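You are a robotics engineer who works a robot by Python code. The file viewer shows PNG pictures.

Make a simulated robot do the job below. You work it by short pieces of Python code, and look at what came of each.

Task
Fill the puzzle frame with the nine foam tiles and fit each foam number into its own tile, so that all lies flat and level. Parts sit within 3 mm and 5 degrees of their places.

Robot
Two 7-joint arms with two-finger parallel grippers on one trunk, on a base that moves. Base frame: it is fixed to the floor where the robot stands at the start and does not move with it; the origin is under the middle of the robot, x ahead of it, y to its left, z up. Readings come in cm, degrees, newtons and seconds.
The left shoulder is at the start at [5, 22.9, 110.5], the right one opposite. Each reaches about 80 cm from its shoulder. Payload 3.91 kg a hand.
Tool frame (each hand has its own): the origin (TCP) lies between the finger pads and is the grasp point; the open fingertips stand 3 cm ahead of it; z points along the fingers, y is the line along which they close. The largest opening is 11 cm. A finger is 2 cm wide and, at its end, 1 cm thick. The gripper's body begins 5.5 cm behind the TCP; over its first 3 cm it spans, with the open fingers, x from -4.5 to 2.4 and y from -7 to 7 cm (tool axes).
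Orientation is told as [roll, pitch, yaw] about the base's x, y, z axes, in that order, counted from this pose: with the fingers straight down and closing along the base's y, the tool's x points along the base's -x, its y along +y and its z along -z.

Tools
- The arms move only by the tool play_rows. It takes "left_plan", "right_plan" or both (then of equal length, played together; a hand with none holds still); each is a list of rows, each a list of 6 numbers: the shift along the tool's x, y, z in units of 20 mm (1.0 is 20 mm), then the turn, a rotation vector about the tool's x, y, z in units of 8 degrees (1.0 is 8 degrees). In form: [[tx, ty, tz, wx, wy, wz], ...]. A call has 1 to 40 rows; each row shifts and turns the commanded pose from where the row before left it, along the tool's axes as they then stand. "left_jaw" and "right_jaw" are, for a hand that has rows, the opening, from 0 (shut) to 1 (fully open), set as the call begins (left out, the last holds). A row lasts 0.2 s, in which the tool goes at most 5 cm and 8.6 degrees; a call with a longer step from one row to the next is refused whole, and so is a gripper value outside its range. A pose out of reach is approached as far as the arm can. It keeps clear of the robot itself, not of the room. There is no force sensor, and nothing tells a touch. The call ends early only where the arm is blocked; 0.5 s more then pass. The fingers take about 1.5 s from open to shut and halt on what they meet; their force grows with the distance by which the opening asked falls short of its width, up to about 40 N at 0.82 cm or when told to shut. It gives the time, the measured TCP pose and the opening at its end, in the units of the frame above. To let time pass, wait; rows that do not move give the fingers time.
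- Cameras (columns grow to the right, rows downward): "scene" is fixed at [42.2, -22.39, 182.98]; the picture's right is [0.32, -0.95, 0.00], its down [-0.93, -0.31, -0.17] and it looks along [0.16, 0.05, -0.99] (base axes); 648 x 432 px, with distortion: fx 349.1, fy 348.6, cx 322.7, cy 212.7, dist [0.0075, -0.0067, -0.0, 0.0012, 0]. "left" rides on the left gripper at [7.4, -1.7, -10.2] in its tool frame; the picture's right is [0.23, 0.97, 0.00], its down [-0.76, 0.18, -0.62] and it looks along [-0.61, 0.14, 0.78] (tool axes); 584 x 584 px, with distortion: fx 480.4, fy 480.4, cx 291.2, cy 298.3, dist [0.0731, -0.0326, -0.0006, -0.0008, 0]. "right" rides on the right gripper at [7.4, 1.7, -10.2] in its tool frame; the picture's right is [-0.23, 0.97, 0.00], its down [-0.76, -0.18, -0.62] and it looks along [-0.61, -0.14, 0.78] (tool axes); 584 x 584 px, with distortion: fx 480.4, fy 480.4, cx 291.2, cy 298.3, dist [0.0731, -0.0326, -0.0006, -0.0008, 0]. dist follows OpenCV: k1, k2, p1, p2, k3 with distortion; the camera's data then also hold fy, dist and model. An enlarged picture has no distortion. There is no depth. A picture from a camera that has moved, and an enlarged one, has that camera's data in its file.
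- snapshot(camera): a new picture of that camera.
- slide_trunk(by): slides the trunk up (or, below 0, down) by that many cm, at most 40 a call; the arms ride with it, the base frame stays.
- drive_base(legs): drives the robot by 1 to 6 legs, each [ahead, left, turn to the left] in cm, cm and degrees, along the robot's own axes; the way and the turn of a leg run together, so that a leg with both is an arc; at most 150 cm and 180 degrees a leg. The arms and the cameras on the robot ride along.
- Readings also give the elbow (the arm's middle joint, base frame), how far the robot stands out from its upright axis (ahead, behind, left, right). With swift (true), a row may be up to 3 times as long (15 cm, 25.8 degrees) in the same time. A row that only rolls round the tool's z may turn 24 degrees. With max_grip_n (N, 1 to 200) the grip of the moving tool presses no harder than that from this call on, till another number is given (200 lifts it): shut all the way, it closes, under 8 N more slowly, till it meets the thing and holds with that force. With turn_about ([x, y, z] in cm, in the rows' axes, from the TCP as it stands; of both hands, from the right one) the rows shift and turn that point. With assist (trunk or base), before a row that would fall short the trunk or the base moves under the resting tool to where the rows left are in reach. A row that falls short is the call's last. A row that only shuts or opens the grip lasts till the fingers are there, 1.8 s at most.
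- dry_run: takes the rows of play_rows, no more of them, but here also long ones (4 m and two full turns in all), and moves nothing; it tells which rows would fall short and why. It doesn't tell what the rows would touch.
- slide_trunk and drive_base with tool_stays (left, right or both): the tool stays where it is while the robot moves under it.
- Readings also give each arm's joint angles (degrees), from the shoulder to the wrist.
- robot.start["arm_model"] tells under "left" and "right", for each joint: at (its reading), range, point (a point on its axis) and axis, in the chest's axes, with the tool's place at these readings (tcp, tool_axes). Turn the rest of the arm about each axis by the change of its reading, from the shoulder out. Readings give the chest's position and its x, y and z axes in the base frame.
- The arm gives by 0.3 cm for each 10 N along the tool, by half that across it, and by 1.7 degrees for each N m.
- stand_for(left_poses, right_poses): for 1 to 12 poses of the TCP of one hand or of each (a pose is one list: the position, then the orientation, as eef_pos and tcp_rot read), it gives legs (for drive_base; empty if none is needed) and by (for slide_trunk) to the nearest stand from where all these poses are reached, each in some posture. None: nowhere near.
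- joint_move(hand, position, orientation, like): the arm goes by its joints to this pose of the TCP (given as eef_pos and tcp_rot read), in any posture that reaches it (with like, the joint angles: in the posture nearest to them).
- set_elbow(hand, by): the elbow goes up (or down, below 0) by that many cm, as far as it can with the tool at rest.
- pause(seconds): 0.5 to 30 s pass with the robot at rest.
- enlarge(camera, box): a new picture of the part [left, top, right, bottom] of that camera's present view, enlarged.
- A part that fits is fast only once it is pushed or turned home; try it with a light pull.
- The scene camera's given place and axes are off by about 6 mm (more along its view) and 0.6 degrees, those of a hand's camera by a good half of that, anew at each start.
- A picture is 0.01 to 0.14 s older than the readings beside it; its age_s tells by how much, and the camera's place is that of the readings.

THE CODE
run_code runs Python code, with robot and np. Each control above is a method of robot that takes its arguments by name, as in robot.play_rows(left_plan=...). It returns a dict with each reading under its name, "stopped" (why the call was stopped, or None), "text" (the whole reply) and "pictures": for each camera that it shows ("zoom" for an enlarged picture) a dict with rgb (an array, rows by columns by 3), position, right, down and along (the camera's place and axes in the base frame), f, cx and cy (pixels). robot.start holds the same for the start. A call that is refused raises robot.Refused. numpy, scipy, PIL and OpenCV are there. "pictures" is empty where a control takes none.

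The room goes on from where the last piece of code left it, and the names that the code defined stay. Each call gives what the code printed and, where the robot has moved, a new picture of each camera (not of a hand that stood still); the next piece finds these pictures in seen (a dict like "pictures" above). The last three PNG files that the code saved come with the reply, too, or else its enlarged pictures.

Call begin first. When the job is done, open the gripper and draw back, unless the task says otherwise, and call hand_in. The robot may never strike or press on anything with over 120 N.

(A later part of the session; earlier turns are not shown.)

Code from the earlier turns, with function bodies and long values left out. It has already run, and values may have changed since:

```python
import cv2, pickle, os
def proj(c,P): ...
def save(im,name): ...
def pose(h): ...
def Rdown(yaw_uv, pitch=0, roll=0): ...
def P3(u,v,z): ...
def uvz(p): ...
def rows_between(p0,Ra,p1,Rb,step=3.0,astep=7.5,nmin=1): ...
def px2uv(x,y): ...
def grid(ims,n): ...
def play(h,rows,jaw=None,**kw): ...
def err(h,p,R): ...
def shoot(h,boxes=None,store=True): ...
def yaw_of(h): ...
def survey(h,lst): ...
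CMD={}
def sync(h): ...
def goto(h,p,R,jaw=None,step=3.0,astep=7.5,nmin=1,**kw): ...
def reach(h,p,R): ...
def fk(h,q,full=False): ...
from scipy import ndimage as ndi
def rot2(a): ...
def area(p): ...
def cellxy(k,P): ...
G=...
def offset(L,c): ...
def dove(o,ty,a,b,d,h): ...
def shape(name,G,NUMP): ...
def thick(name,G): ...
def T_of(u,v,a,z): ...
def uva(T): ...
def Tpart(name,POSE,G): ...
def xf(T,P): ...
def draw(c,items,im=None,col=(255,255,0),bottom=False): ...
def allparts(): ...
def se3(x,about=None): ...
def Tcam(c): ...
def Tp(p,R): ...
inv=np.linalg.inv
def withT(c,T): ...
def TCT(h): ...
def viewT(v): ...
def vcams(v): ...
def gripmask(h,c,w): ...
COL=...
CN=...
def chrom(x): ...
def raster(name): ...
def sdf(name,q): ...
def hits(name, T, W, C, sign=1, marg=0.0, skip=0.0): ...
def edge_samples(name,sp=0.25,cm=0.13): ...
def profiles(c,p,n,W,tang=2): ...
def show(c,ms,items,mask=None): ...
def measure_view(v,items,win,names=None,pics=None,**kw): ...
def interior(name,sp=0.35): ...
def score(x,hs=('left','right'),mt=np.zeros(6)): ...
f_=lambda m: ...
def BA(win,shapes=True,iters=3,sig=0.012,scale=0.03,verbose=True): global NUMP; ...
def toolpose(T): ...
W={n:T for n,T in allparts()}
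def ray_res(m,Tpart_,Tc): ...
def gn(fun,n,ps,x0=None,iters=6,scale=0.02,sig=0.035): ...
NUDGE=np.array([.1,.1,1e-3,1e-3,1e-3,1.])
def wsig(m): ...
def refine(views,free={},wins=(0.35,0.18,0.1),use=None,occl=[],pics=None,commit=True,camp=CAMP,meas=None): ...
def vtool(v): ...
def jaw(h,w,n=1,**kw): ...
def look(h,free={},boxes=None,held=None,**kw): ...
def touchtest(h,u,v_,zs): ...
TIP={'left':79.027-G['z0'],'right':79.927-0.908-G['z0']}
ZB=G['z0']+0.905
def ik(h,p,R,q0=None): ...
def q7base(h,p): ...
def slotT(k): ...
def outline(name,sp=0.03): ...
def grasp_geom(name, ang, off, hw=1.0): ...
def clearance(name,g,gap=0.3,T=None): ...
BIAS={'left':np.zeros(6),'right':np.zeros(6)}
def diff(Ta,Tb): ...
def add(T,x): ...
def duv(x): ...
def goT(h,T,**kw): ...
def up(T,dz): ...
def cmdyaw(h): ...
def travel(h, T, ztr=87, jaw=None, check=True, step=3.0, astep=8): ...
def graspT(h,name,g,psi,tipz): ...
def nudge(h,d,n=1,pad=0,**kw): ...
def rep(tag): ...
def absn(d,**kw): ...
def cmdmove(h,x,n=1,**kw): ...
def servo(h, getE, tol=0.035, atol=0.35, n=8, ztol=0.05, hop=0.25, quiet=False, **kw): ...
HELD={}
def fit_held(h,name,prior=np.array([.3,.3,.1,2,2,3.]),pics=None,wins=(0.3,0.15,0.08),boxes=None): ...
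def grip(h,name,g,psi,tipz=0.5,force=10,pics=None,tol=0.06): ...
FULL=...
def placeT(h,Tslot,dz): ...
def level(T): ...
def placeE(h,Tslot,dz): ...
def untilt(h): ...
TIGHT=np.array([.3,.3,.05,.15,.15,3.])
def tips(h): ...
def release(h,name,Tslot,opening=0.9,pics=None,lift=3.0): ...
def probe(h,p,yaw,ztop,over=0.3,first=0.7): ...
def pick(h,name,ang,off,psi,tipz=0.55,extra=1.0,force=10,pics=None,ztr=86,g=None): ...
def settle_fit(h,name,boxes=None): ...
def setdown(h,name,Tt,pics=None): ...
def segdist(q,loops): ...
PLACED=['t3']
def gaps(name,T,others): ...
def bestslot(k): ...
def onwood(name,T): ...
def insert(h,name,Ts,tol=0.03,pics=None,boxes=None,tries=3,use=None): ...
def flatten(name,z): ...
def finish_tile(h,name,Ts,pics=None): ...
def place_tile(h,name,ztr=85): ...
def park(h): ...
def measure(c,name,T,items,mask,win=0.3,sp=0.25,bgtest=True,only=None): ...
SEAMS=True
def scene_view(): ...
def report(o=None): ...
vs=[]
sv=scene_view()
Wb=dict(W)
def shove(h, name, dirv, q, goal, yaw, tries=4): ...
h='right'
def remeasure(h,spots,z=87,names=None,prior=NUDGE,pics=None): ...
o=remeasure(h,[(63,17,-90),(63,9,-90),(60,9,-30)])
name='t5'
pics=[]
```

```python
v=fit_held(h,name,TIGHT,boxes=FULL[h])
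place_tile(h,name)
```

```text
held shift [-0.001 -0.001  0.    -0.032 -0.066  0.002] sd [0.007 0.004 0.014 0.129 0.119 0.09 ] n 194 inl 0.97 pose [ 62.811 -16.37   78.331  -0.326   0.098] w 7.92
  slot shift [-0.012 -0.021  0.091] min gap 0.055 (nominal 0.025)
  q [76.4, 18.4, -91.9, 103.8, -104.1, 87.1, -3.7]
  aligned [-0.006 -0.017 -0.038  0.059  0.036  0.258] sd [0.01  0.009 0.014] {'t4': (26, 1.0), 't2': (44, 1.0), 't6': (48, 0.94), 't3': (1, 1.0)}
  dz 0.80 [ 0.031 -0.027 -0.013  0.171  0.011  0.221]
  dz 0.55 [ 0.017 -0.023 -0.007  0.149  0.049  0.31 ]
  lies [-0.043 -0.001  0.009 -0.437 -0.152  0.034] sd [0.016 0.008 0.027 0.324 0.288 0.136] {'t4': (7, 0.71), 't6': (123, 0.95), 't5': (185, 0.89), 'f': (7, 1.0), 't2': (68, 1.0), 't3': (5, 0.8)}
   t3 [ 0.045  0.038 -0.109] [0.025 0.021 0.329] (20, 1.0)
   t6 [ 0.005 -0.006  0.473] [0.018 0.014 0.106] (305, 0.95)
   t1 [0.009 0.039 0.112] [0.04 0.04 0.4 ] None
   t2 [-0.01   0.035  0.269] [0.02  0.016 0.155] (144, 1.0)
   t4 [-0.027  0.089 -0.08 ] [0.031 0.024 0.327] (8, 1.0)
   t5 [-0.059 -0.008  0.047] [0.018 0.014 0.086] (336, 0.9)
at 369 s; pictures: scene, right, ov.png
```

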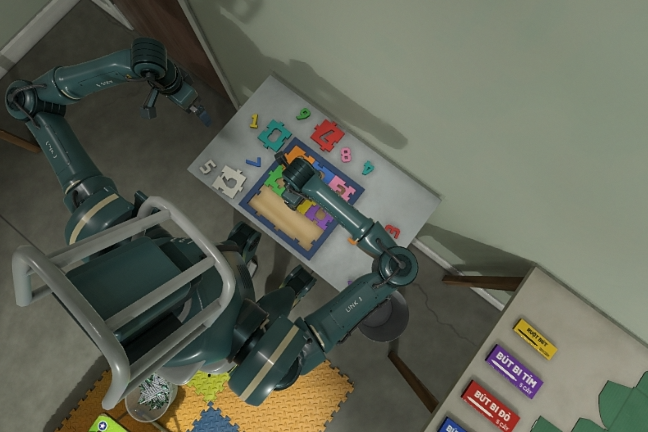

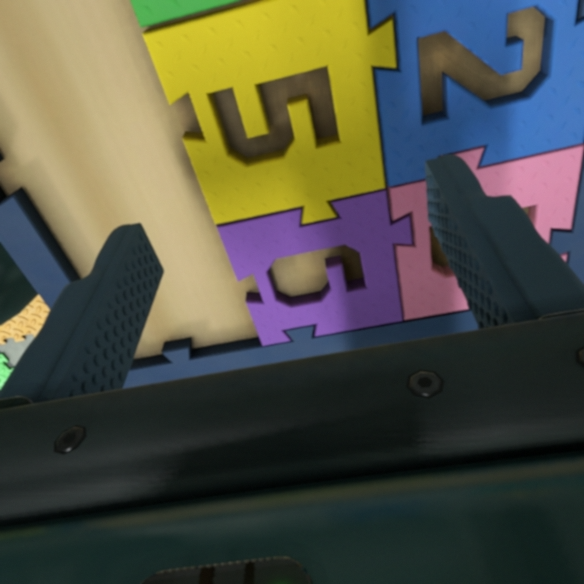

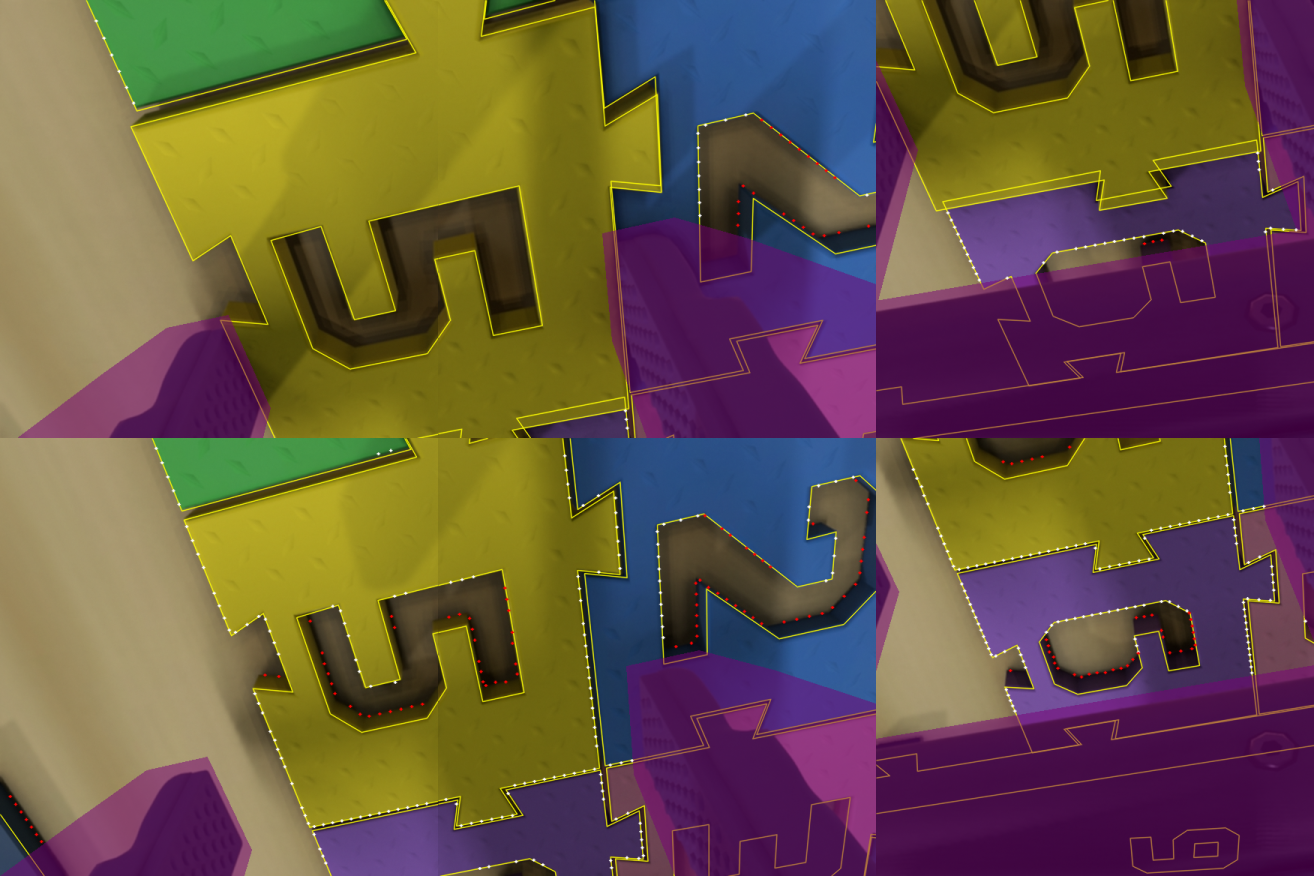

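```python
park('right'); h='left'
sv=scene_view(); Wb=dict(W); o=refine([sv],{n:NUDGE for n in PLACED+['f']},wins=(0.18,0.12)); print('scene',duv(diff(W['f'],Wb['f']))); report(o); W.update(Wb)
pics=[]; o=remeasure(h,[(56,19,90),(56,10,90),(56,2,90),(62,8,180),(62,18,180),(54,19,0),(54,8,0)],z=88,pics=pics)
for k in(7,8,9): bestslot(k)
save(cv2.resize(grid(pics[3:6]+pics[9:12],3),None,fx=.9,fy=.9,interpolation=cv2.INTER_AREA),'ov.png')
```

```text
scene [ 0.02 -0.    0.    0.   -0.   -0.01]
   t1 [-0.029 -0.019  0.    -0.     0.    -0.038] [0.006 0.007 0.001 0.119] (121, 0.88)
   t2 [-0.055 -0.033 -0.     0.     0.     0.122] [0.004 0.004 0.001 0.094] (275, 0.84)
   t3 [-0.023  0.003  0.    -0.    -0.    -0.079] [0.004 0.004 0.001 0.09 ] (337, 0.79)
   t4 [-0.055  0.034 -0.     0.     0.     0.067] [0.004 0.005 0.001 0.089] (311, 0.85)
   t5 [-0.078 -0.056  0.    -0.     0.     0.011] [0.006 0.004 0.001 0.087] (371, 0.62)
   t6 [-0.04  -0.058 -0.    -0.    -0.     0.333] [0.004 0.004 0.001 0.076] (427, 0.64)
   t1 [ 0.027 -0.019  0.    -0.    -0.    -0.281] [0.024 0.019 0.001 0.353] (23, 1.0)
   t2 [-0.025 -0.018  0.     0.     0.     0.101] [0.017 0.011 0.001 0.205] (58, 1.0)
   t3 [ 0.022  0.023 -0.    -0.    -0.    -0.059] [0.017 0.011 0.001 0.203] (50, 0.98)
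   t4 [-0.007  0.047 -0.     0.    -0.    -0.001] [0.005 0.006 0.001 0.068] (559, 0.98)
   t5 [-0.036 -0.039  0.    -0.    -0.    -0.09 ] [0.006 0.006 0.001 0.064] (806, 0.74)
   t6 [ 0.011 -0.03  -0.    -0.    -0.     0.396] [0.005 0.006 0.001 0.07 ] (620, 0.96)
  slot shift [0.    0.006 0.055] min gap 0.046 (nominal 0.040)
  slot shift [ 0.    -0.006 -0.027] min gap 0.056 (nominal 0.048)
  slot shift [ 0.002  0.008 -0.087] min gap 0.038 (nominal 0.028)
at 391 s; pictures: scene, right, left, ov.png
```

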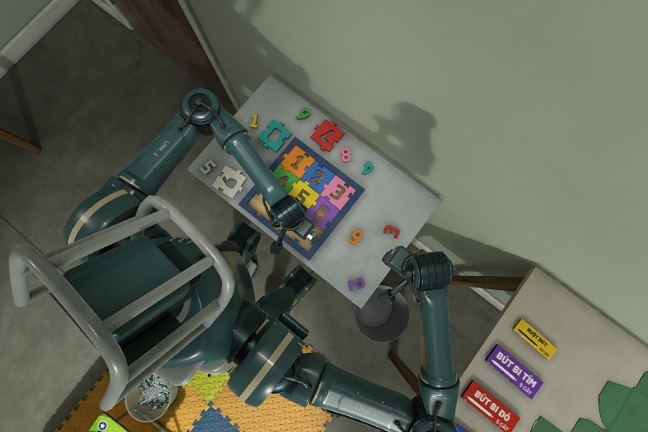

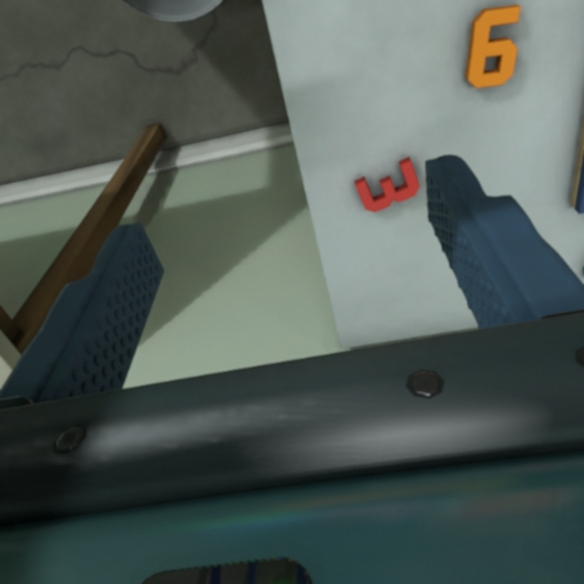

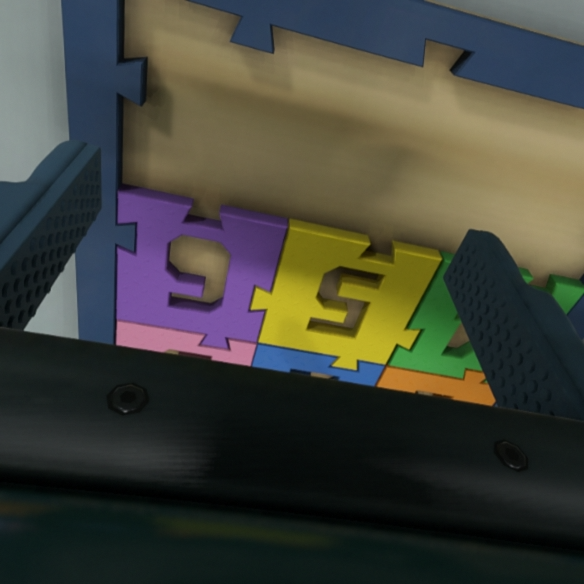

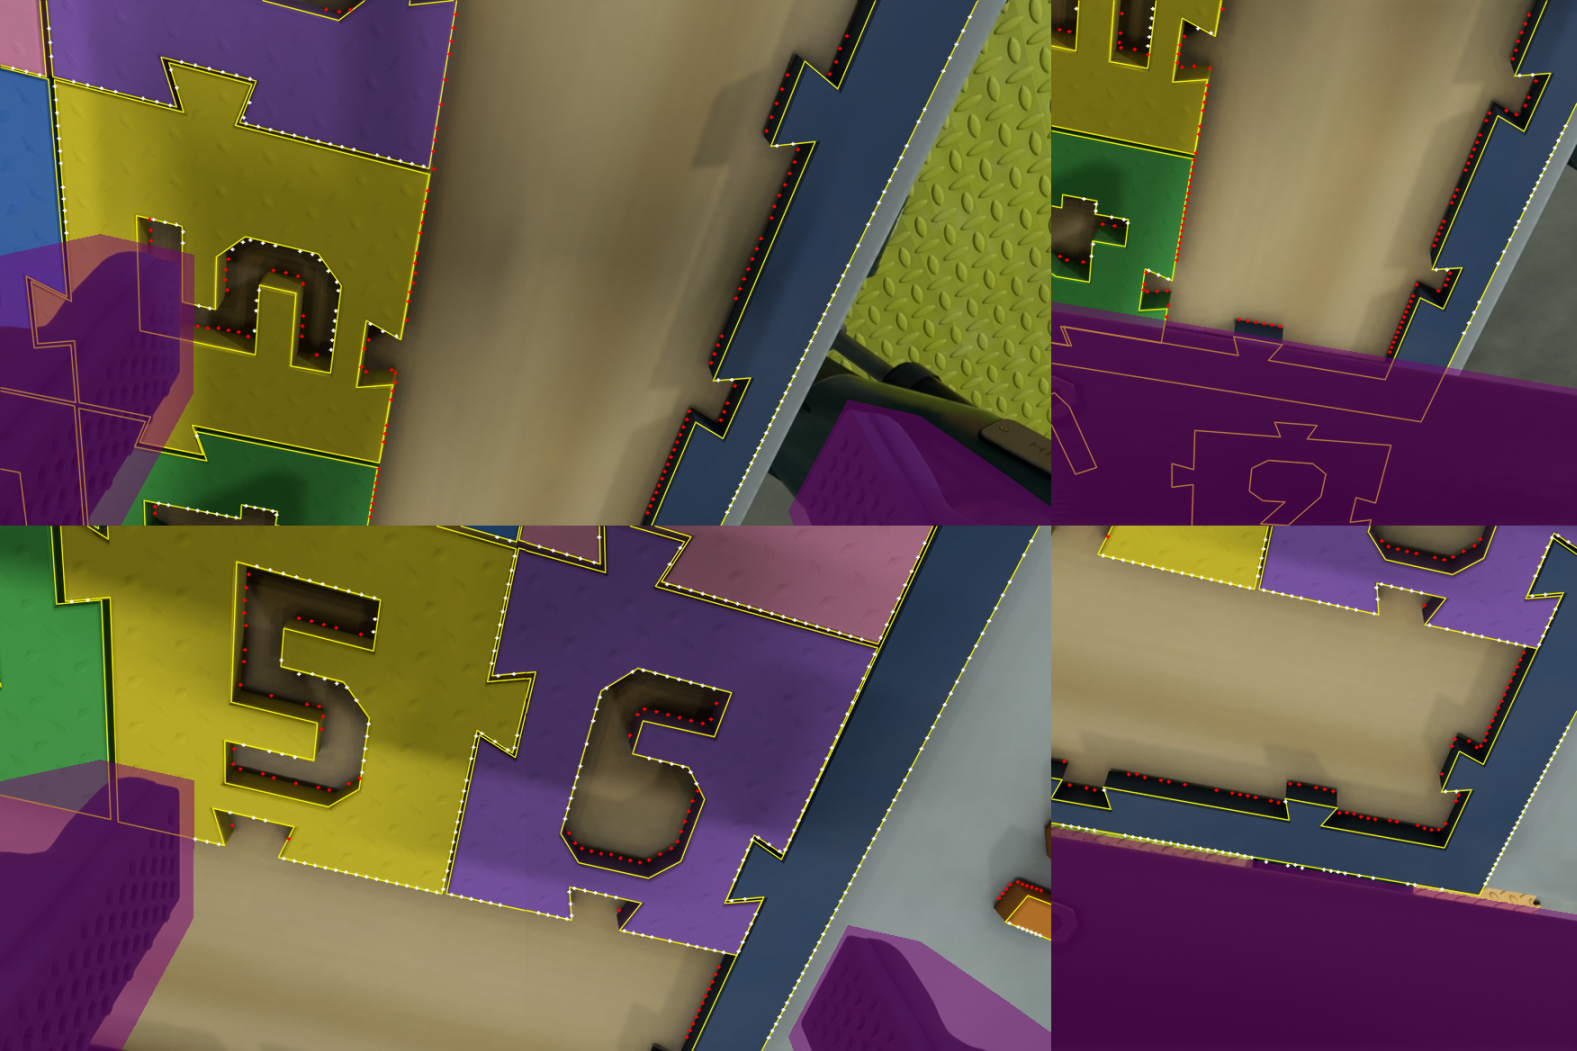

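```python
name='t7'; pics=[]; v=pick(h,name,0,0.6,0,pics=pics); v=settle_fit(h,name); save(grid(pics,2),'ov2.png')
```

```text
t7 grasp w 8.79 ov 1.21 (0.777946013551069, 'n8')
  seen [ 83.353  19.341  75.773 179.12    0.   ] {'n8': (17, 1.0), 't7': (172, 0.99), 'n9': (16, 0.75)}
  tips above bottom 0.517 [ 0.024  0.027  0.033 -0.215  0.167 -0.344]
  width 8.85 want 8.79
  held shift [-0.067 -0.018  0.027 -0.067  0.07   0.136] sd [0.005 0.01  0.017 0.196 0.236 0.094] n 147 inl 1.0 pose [ 83.357  19.247  78.401 179.293   0.236] w 8.85
  tilt in hand 0.30
  held shift [ 0.001 -0.003 -0.007  0.038  0.069  0.05 ] sd [0.005 0.008 0.014 0.119 0.128 0.085] n 146 inl 1.0 pose [ 83.359  19.249  78.391 179.336   0.311] w 8.85
at 399 s; pictures: scene, left, ov2.png
```

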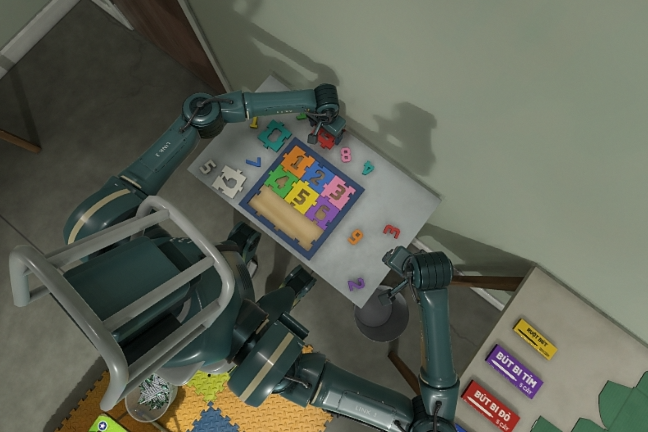

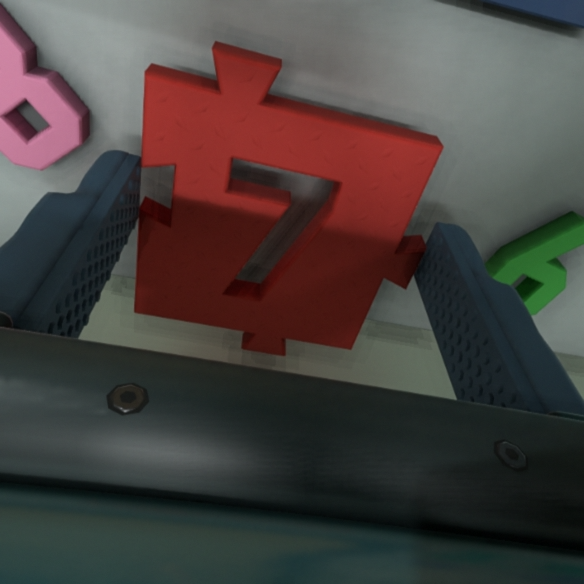

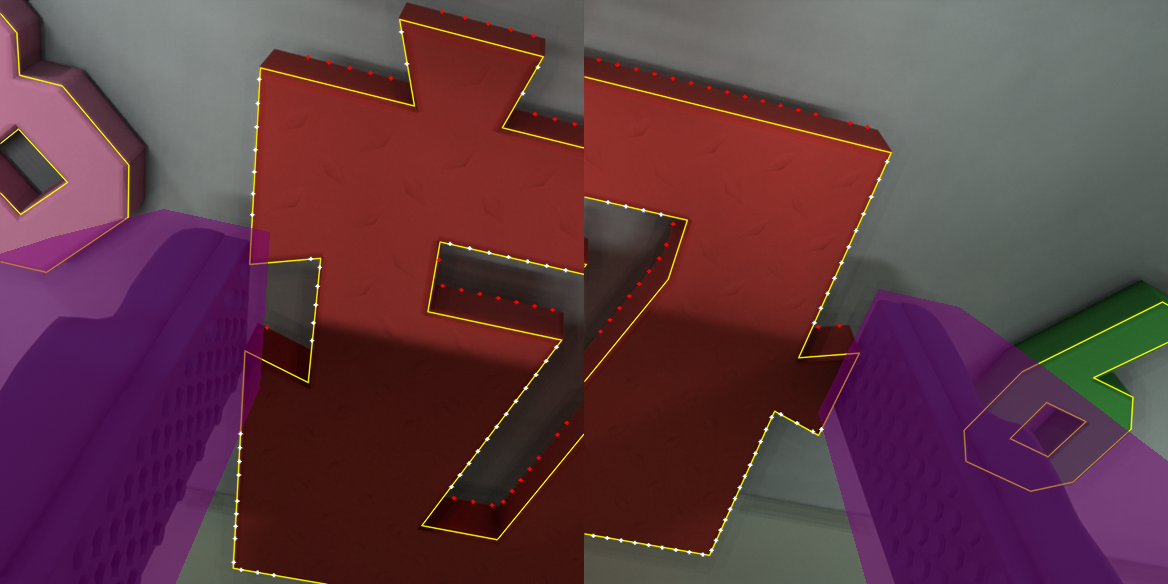

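```python
def backoff(h,u=72,z=85):
    p,R=CMD[h]; q=uvz(p)
    if q[0]>u: goto(h,P3(q[0],q[1],max(z,q[2])),R,step=2); goto(h,P3(u,q[1],max(z,q[2])),R,step=2.5)
backoff(h); place_tile(h,name)
```

```text
slot shift [0.    0.006 0.055] min gap 0.046 (nominal 0.040)
  q [74.0, 31.7, -92.8, 125.5, -107.7, 88.8, 94.6]
  not converged
  aligned [ 0.028 -0.034 -0.001  0.009  0.187 -0.049] sd [0.009 0.012 0.017] {'t4': (31, 1.0), 't9': (1, 0.0), 'f': (57, 0.84), 't5': (24, 0.83)}
  aligned [ 0.     0.013  0.008 -0.051  0.223 -0.045] sd [0.009 0.011 0.015] {'t4': (32, 1.0), 'f': (55, 0.78), 't5': (26, 0.85)}
  dz 0.80 [-0.017  0.001  0.002 -0.072  0.229 -0.098]
  dz 0.58 [ 0.029  0.041  0.039 -0.06   0.141 -0.001]
  lies [-0.035 -0.051 -0.032  0.243  0.26  -0.133] sd [0.011 0.015 0.025 0.252 0.273 0.129] {'t4': (33, 0.88), 't9': (1, 0.0), 't7': (198, 0.93), 'f': (80, 0.81), 't5': (40, 0.82)}
   t4 [-0.025 -0.004  0.255] [0.015 0.01  0.143] (82, 0.99)
   t5 [-0.03  -0.054 -0.016] [0.016 0.01  0.143] (95, 0.84)
   t7 [-0.02  -0.061  0.057] [0.008 0.007 0.075] (387, 0.92)
at 426 s; pictures: scene, left, ov.png
```

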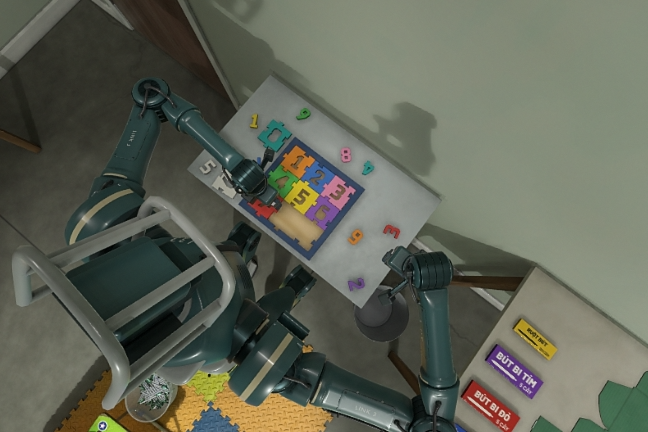

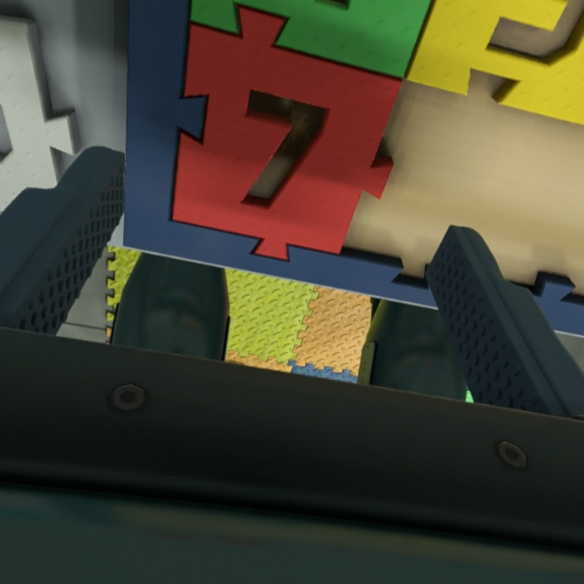

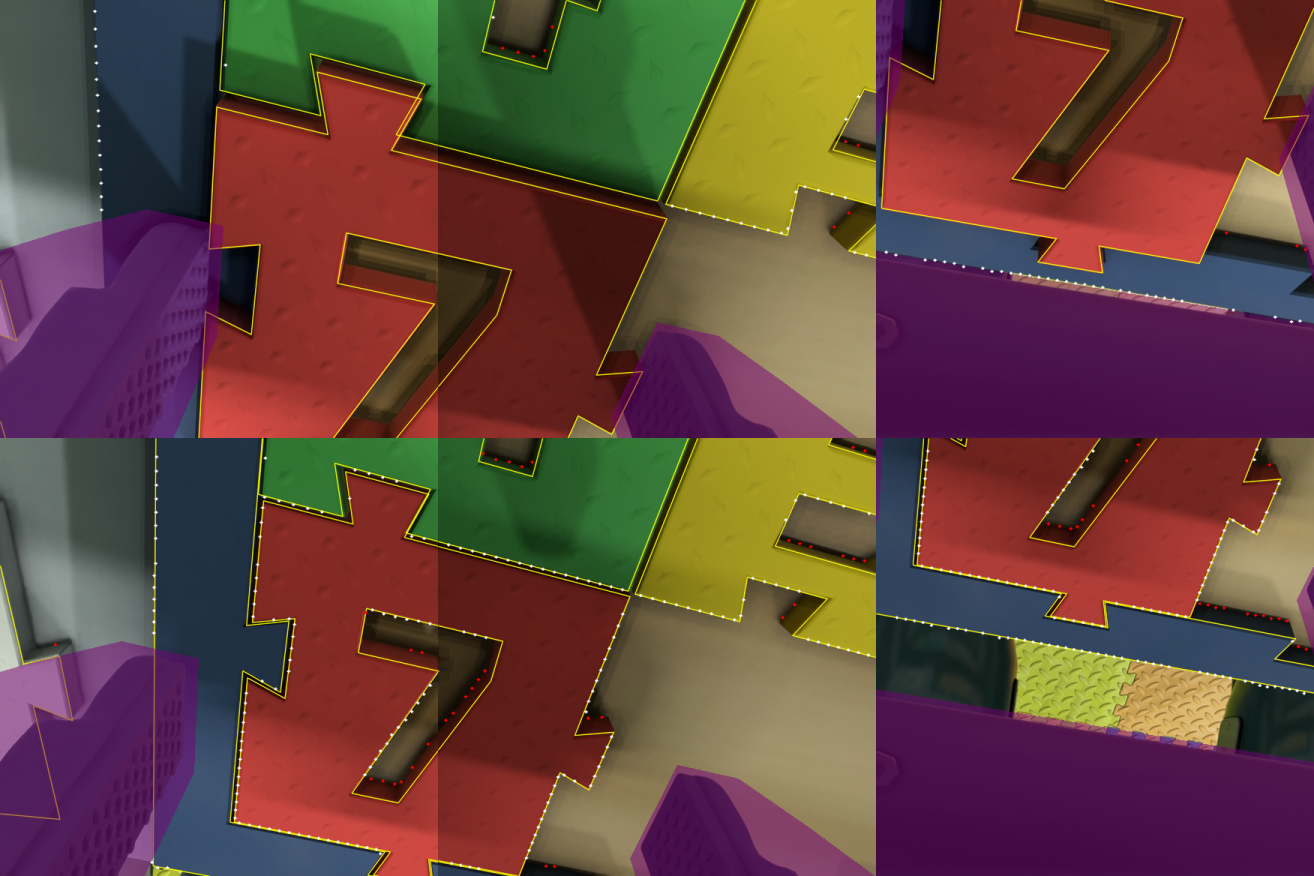

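```python
name='t9'; pics=[]; v=pick(h,name,0,0.6,90,pics=pics,ztr=84); 
Ts=bestslot(9)
travel(h,level(up(T_of(54.6,9.5,0,ZB),3.0)@inv(HELD[h][1])),ztr=84,step=2.5,astep=7)
p2=[]; v=fit_held(h,name,boxes=FULL[h],pics=p2); v=settle_fit(h,name,FULL[h]); save(grid(pics+p2,3),'ov2.png')
```

```text
t9 grasp w 8.79 ov 1.62 (1.4120906486483082, 'n7')
  seen [ 52.167  34.185  75.773 -83.343   0.   ] {'n7': (16, 1.0), 't9': (131, 0.92)}
  tips above bottom 0.509 [-0.011 -0.012  0.041  0.01   0.002  0.092]
  width 8.8 want 8.79
  held shift [-0.071 -0.005  0.014 -0.122  0.242 -0.027] sd [0.01  0.021 0.032 0.38  0.508 0.193] n 84 inl 0.98 pose [ 52.273  34.176  78.272 -83.434   0.334] w 8.8
  slot shift [ 0.003  0.008 -0.084] min gap 0.039 (nominal 0.028)
  held shift [ 0.014 -0.018 -0.012 -0.137 -0.273  0.1  ] sd [0.009 0.021 0.031 0.301 0.404 0.249] n 142 inl 1.0 pose [54.87   9.4   79.593  0.118  0.348] w 8.8
  tilt in hand 0.27
  held shift [-0.003  0.008  0.013 -0.044 -0.008  0.03 ] sd [0.008 0.016 0.023 0.133 0.141 0.18 ] n 149 inl 0.99 pose [54.88   9.402 79.607  0.136  0.196] w 8.8
at 442 s; pictures: scene, left, ov2.png
```

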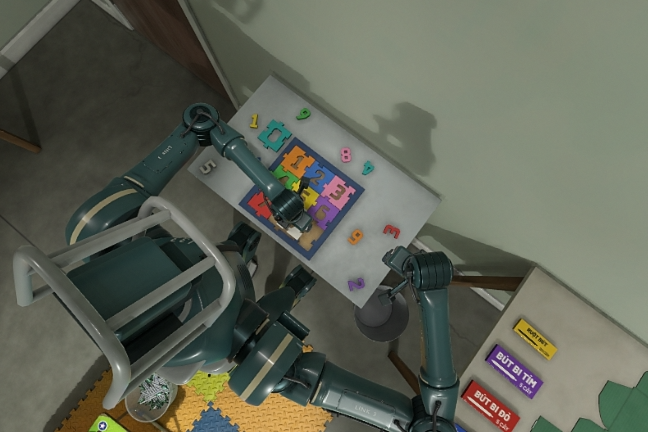

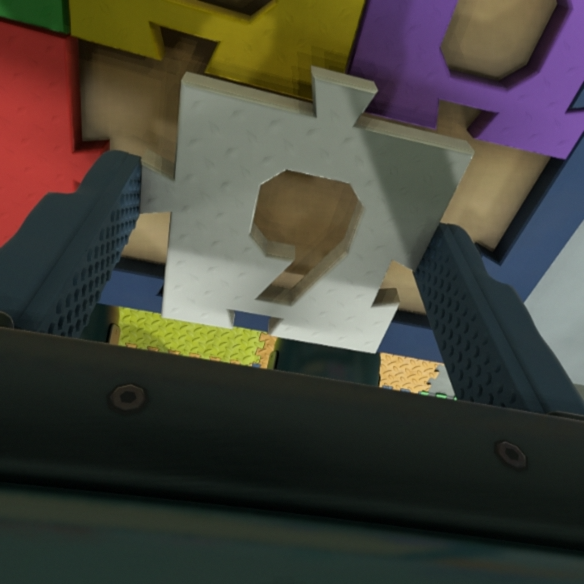

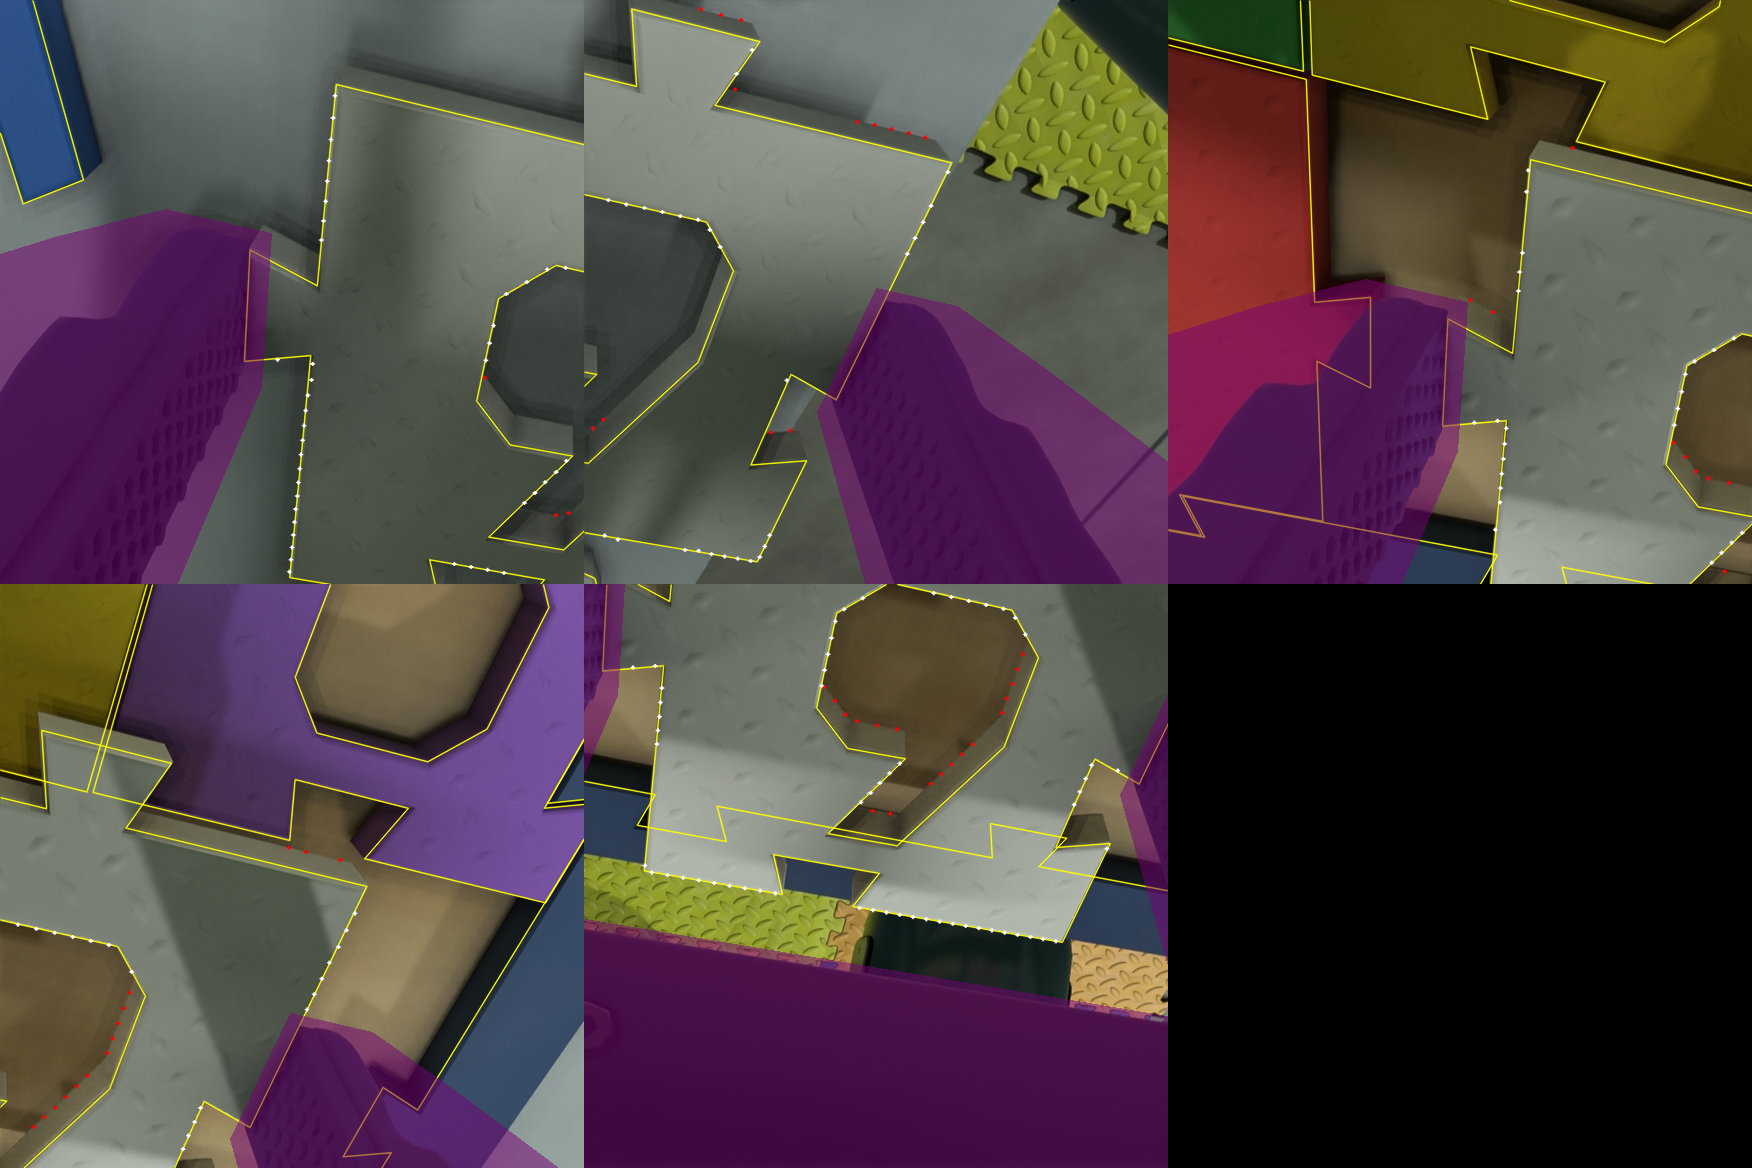

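```python
place_tile(h,name,ztr=83)
```

```text
slot shift [ 0.003  0.008 -0.084] min gap 0.039 (nominal 0.028)
  q [71.6, 2.8, -90.4, 103.0, -108.2, 92.9, 99.8]
  aligned [ 0.007  0.023 -0.054 -0.098 -0.039  0.084] sd [0.01  0.012 0.016] {'t6': (57, 0.89), 't5': (18, 0.39), 'f': (64, 0.8)}
  dz 0.80 [-0.047  0.023  0.011 -0.119  0.018  0.055]
  dz 0.59 [ 0.016 -0.043  0.025 -0.131 -0.102  0.172]
  lies [-0.043 -0.053 -0.036 -0.063  0.177  0.218] sd [0.011 0.016 0.026 0.245 0.283 0.129] {'t9': (212, 1.0), 't6': (51, 0.82), 't5': (13, 0.77), 'f': (95, 0.85)}
   t6 [-0.004 -0.002  0.14 ] [0.013 0.01  0.149] (91, 0.99)
   t5 [-0.024 -0.055 -0.045] [0.031 0.015 0.299] (22, 0.86)
   t9 [-0.025 -0.039  0.111] [0.006 0.007 0.074] (409, 0.99)
at 449 s; pictures: scene, left, ov.png
```

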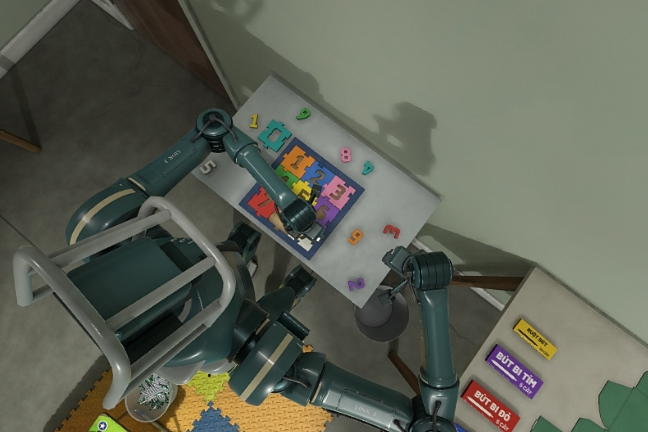

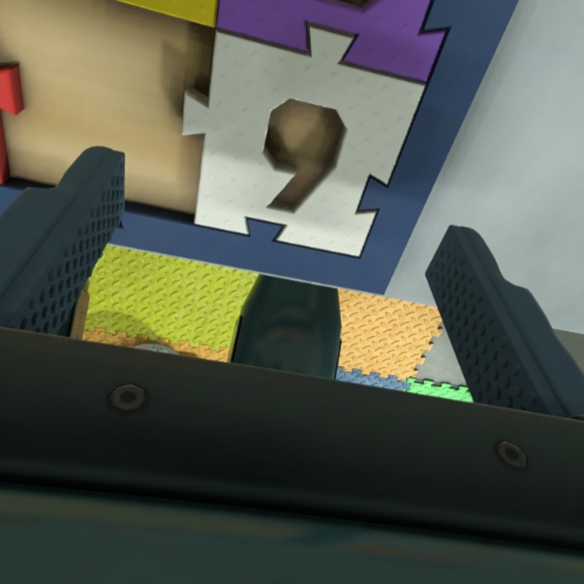

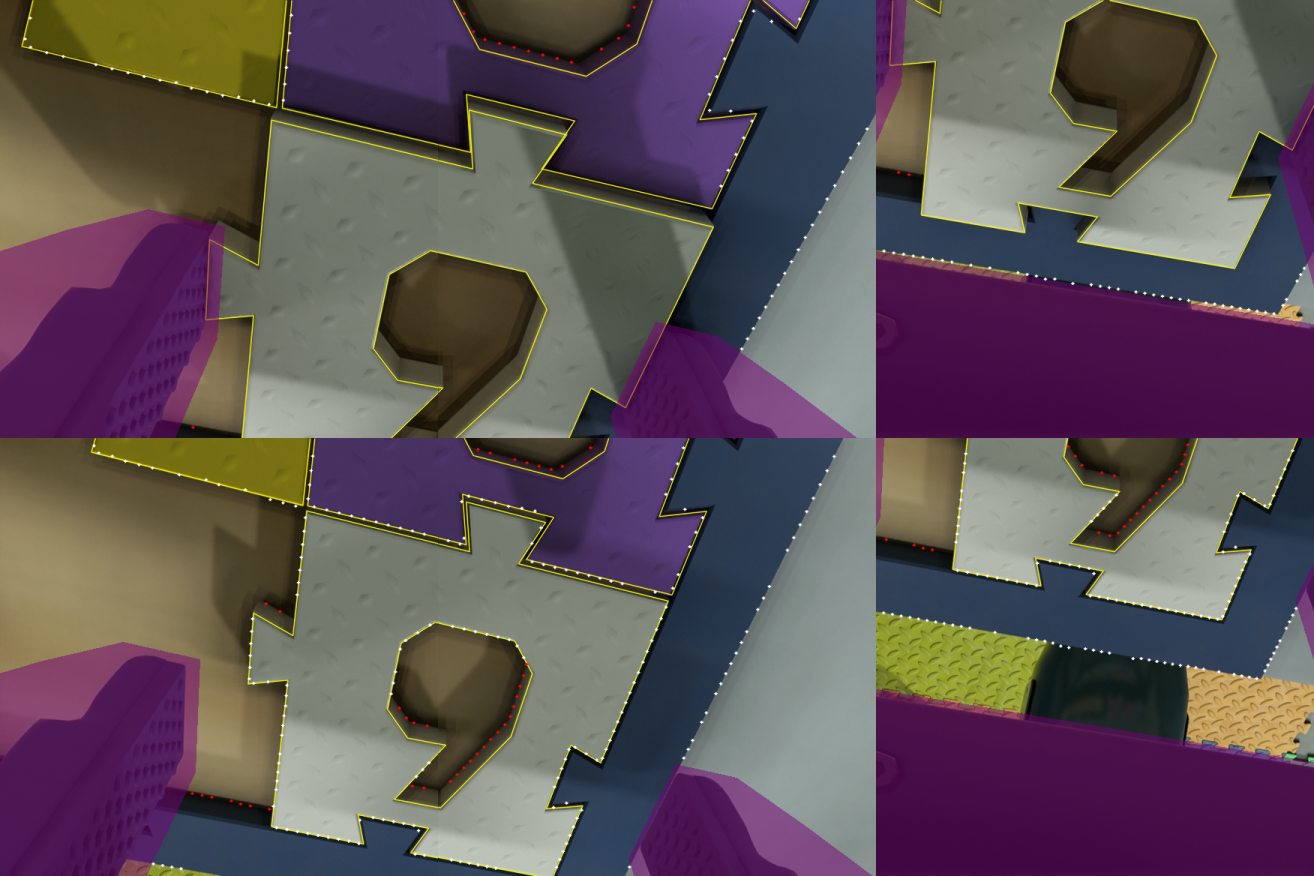

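```python
o=remeasure(h,[(59,13,180),(55.5,9,90),(53,13,0)],z=86,names=['t4','t5','t6','t7','t9'])
Ts=bestslot(8)
```

```text
t1 [ 0.027 -0.019  0.    -0.    -0.    -0.281]
   t2 [-0.025 -0.018  0.     0.     0.     0.101]
   t3 [ 0.022  0.023 -0.    -0.    -0.    -0.059]
   t4 [-0.028 -0.025 -0.     0.    -0.     0.166] [0.017 0.012 0.001 0.22 ] (94, 0.97)
   t5 [-0.034 -0.052  0.    -0.    -0.    -0.098] [0.015 0.009 0.001 0.098] (409, 0.78)
   t6 [-0.009 -0.015 -0.    -0.    -0.     0.066] [0.015 0.012 0.001 0.143] (151, 0.98)
   t7 [-0.017 -0.048 -0.     0.     0.     0.044] [0.014 0.009 0.001 0.108] (324, 0.87)
   t9 [-0.033 -0.043 -0.    -0.    -0.    -0.025] [0.014 0.008 0.001 0.102] (267, 0.92)
  slot shift [ 0.016 -0.006 -0.024] min gap 0.052 (nominal 0.040)
at 457 s; pictures: scene, left, 1389_zoom.png, 1390_zoom.png, 1391_zoom.png
```

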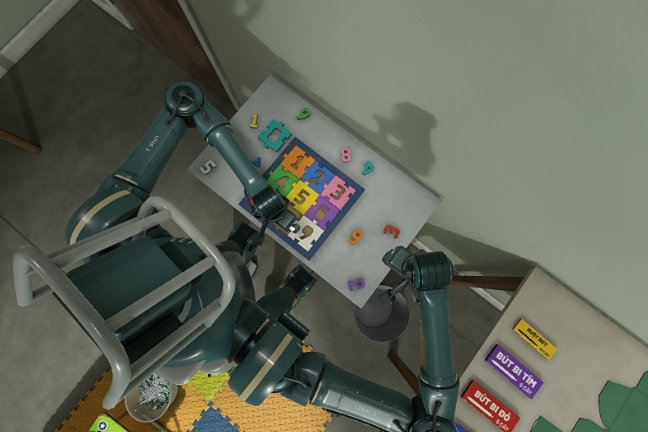

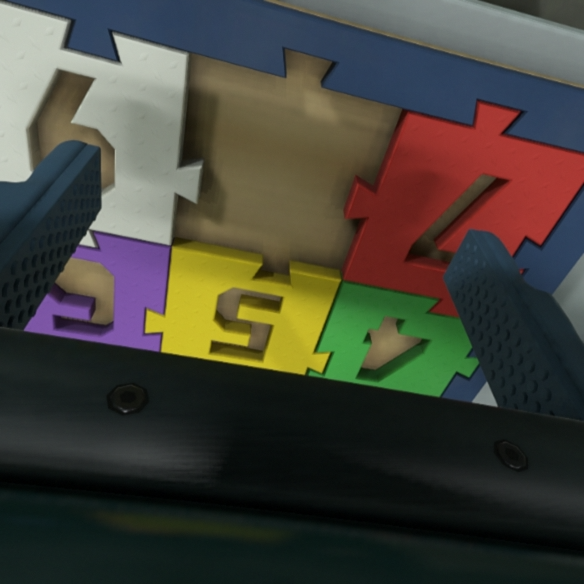

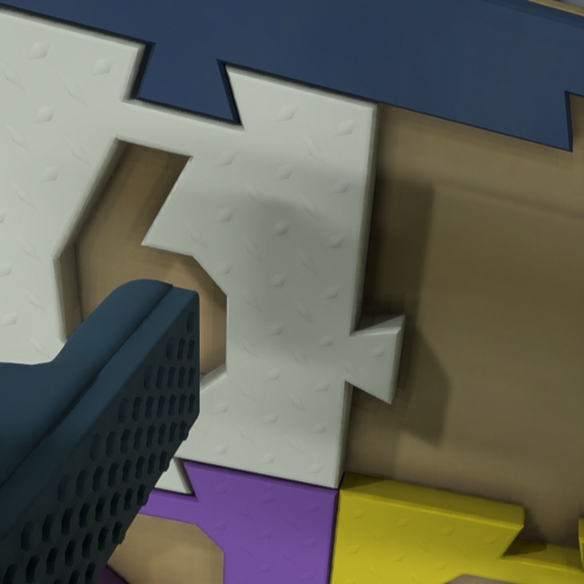

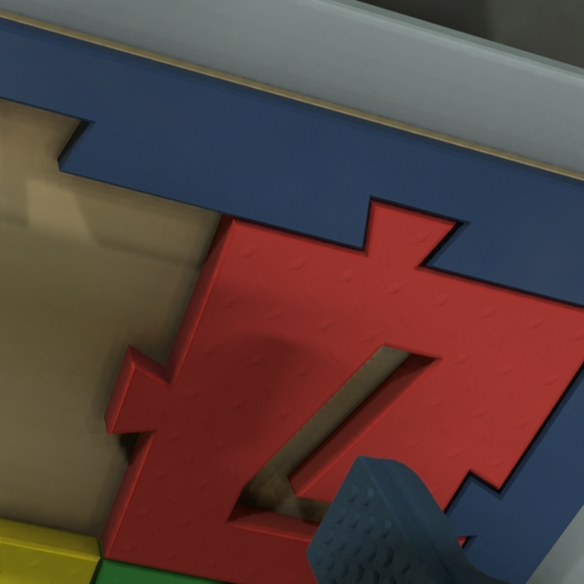

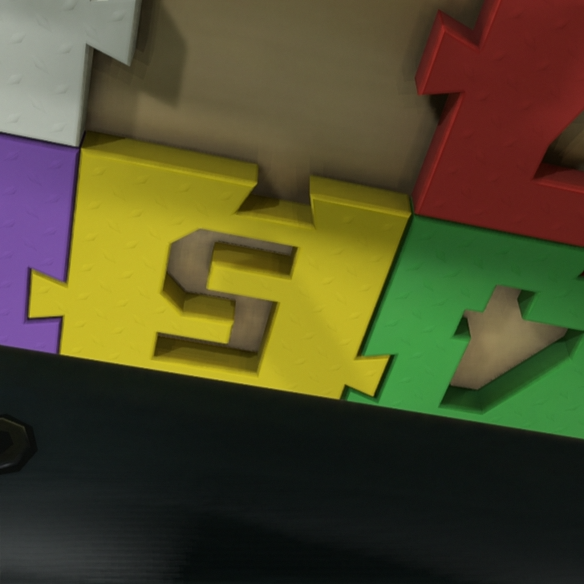

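```python
name='t8'; pics=[]; v=pick(h,name,90,0.4,90,pics=pics); v=settle_fit(h,name,FULL[h]); save(grid(pics,2),'ov2.png')
place_tile(h,name)
```

```text
t8 grasp w 9.68 ov 0.88 (1.9872594194015034, 'n7')
  seen [72.837 32.652 75.773 -0.123  0.   ] {'n1': (14, 1.0), 't8': (150, 0.98), 'n7': (36, 1.0)}
  tips above bottom 0.540 [-0.028  0.034  0.01  -0.088  0.009 -0.292]
  width 9.72 want 9.68
  held shift [-0.012  0.084  0.002 -0.085  0.14   0.145] sd [0.009 0.005 0.016 0.235 0.202 0.108] n 144 inl 1.0 pose [72.94  32.618 78.21   0.111  0.161] w 9.72
  tilt in hand 0.11
  held shift [ 0.    -0.     0.003 -0.024  0.027 -0.   ] sd [0.007 0.004 0.013 0.125 0.121 0.083] n 191 inl 1.0 pose [72.932 32.626 78.193  0.098  0.148] w 9.72
  slot shift [ 0.016 -0.006 -0.024] min gap 0.052 (nominal 0.040)
  q [78.1, 16.9, -97.4, 117.2, -105.1, 85.8, 11.7]
  aligned [-0.003 -0.004  0.066 -0.084 -0.066 -0.17 ] sd [0.011 0.009 0.013] {'t9': (38, 1.0), 't6': (5, 1.0), 't5': (31, 0.81), 'f': (37, 1.0), 't7': (44, 0.7)}
  dz 0.80 [ 0.01   0.018 -0.088 -0.052 -0.032 -0.162]
  dz 0.55 [ 0.028  0.018  0.053 -0.091 -0.046 -0.128]
  lies [-0.017 -0.011 -0.025  0.456 -0.08   0.012] sd [0.016 0.008 0.026 0.315 0.27  0.138] {'t4': (9, 0.67), 't8': (214, 1.0), 't9': (28, 0.61), 't7': (109, 0.96), 't5': (57, 0.98), 'f': (72, 0.99)}
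   t6 [-0.009 -0.015  0.066] [0.04 0.04 0.4 ] None
   t4 [-0.014 -0.001  0.034] [0.022 0.014 0.303] (39, 1.0)
   t5 [-0.027 -0.058 -0.129] [0.019 0.011 0.175] (138, 0.93)
   t7 [-0.033 -0.046 -0.028] [0.019 0.007 0.1  ] (301, 0.96)
   t9 [-0.026 -0.085  0.004] [0.019 0.016 0.182] (60, 1.0)
   t8 [-0.018 -0.045  0.081] [0.018 0.006 0.081] (399, 1.0)
at 480 s; pictures: scene, left, ov2.png, ov.png
```

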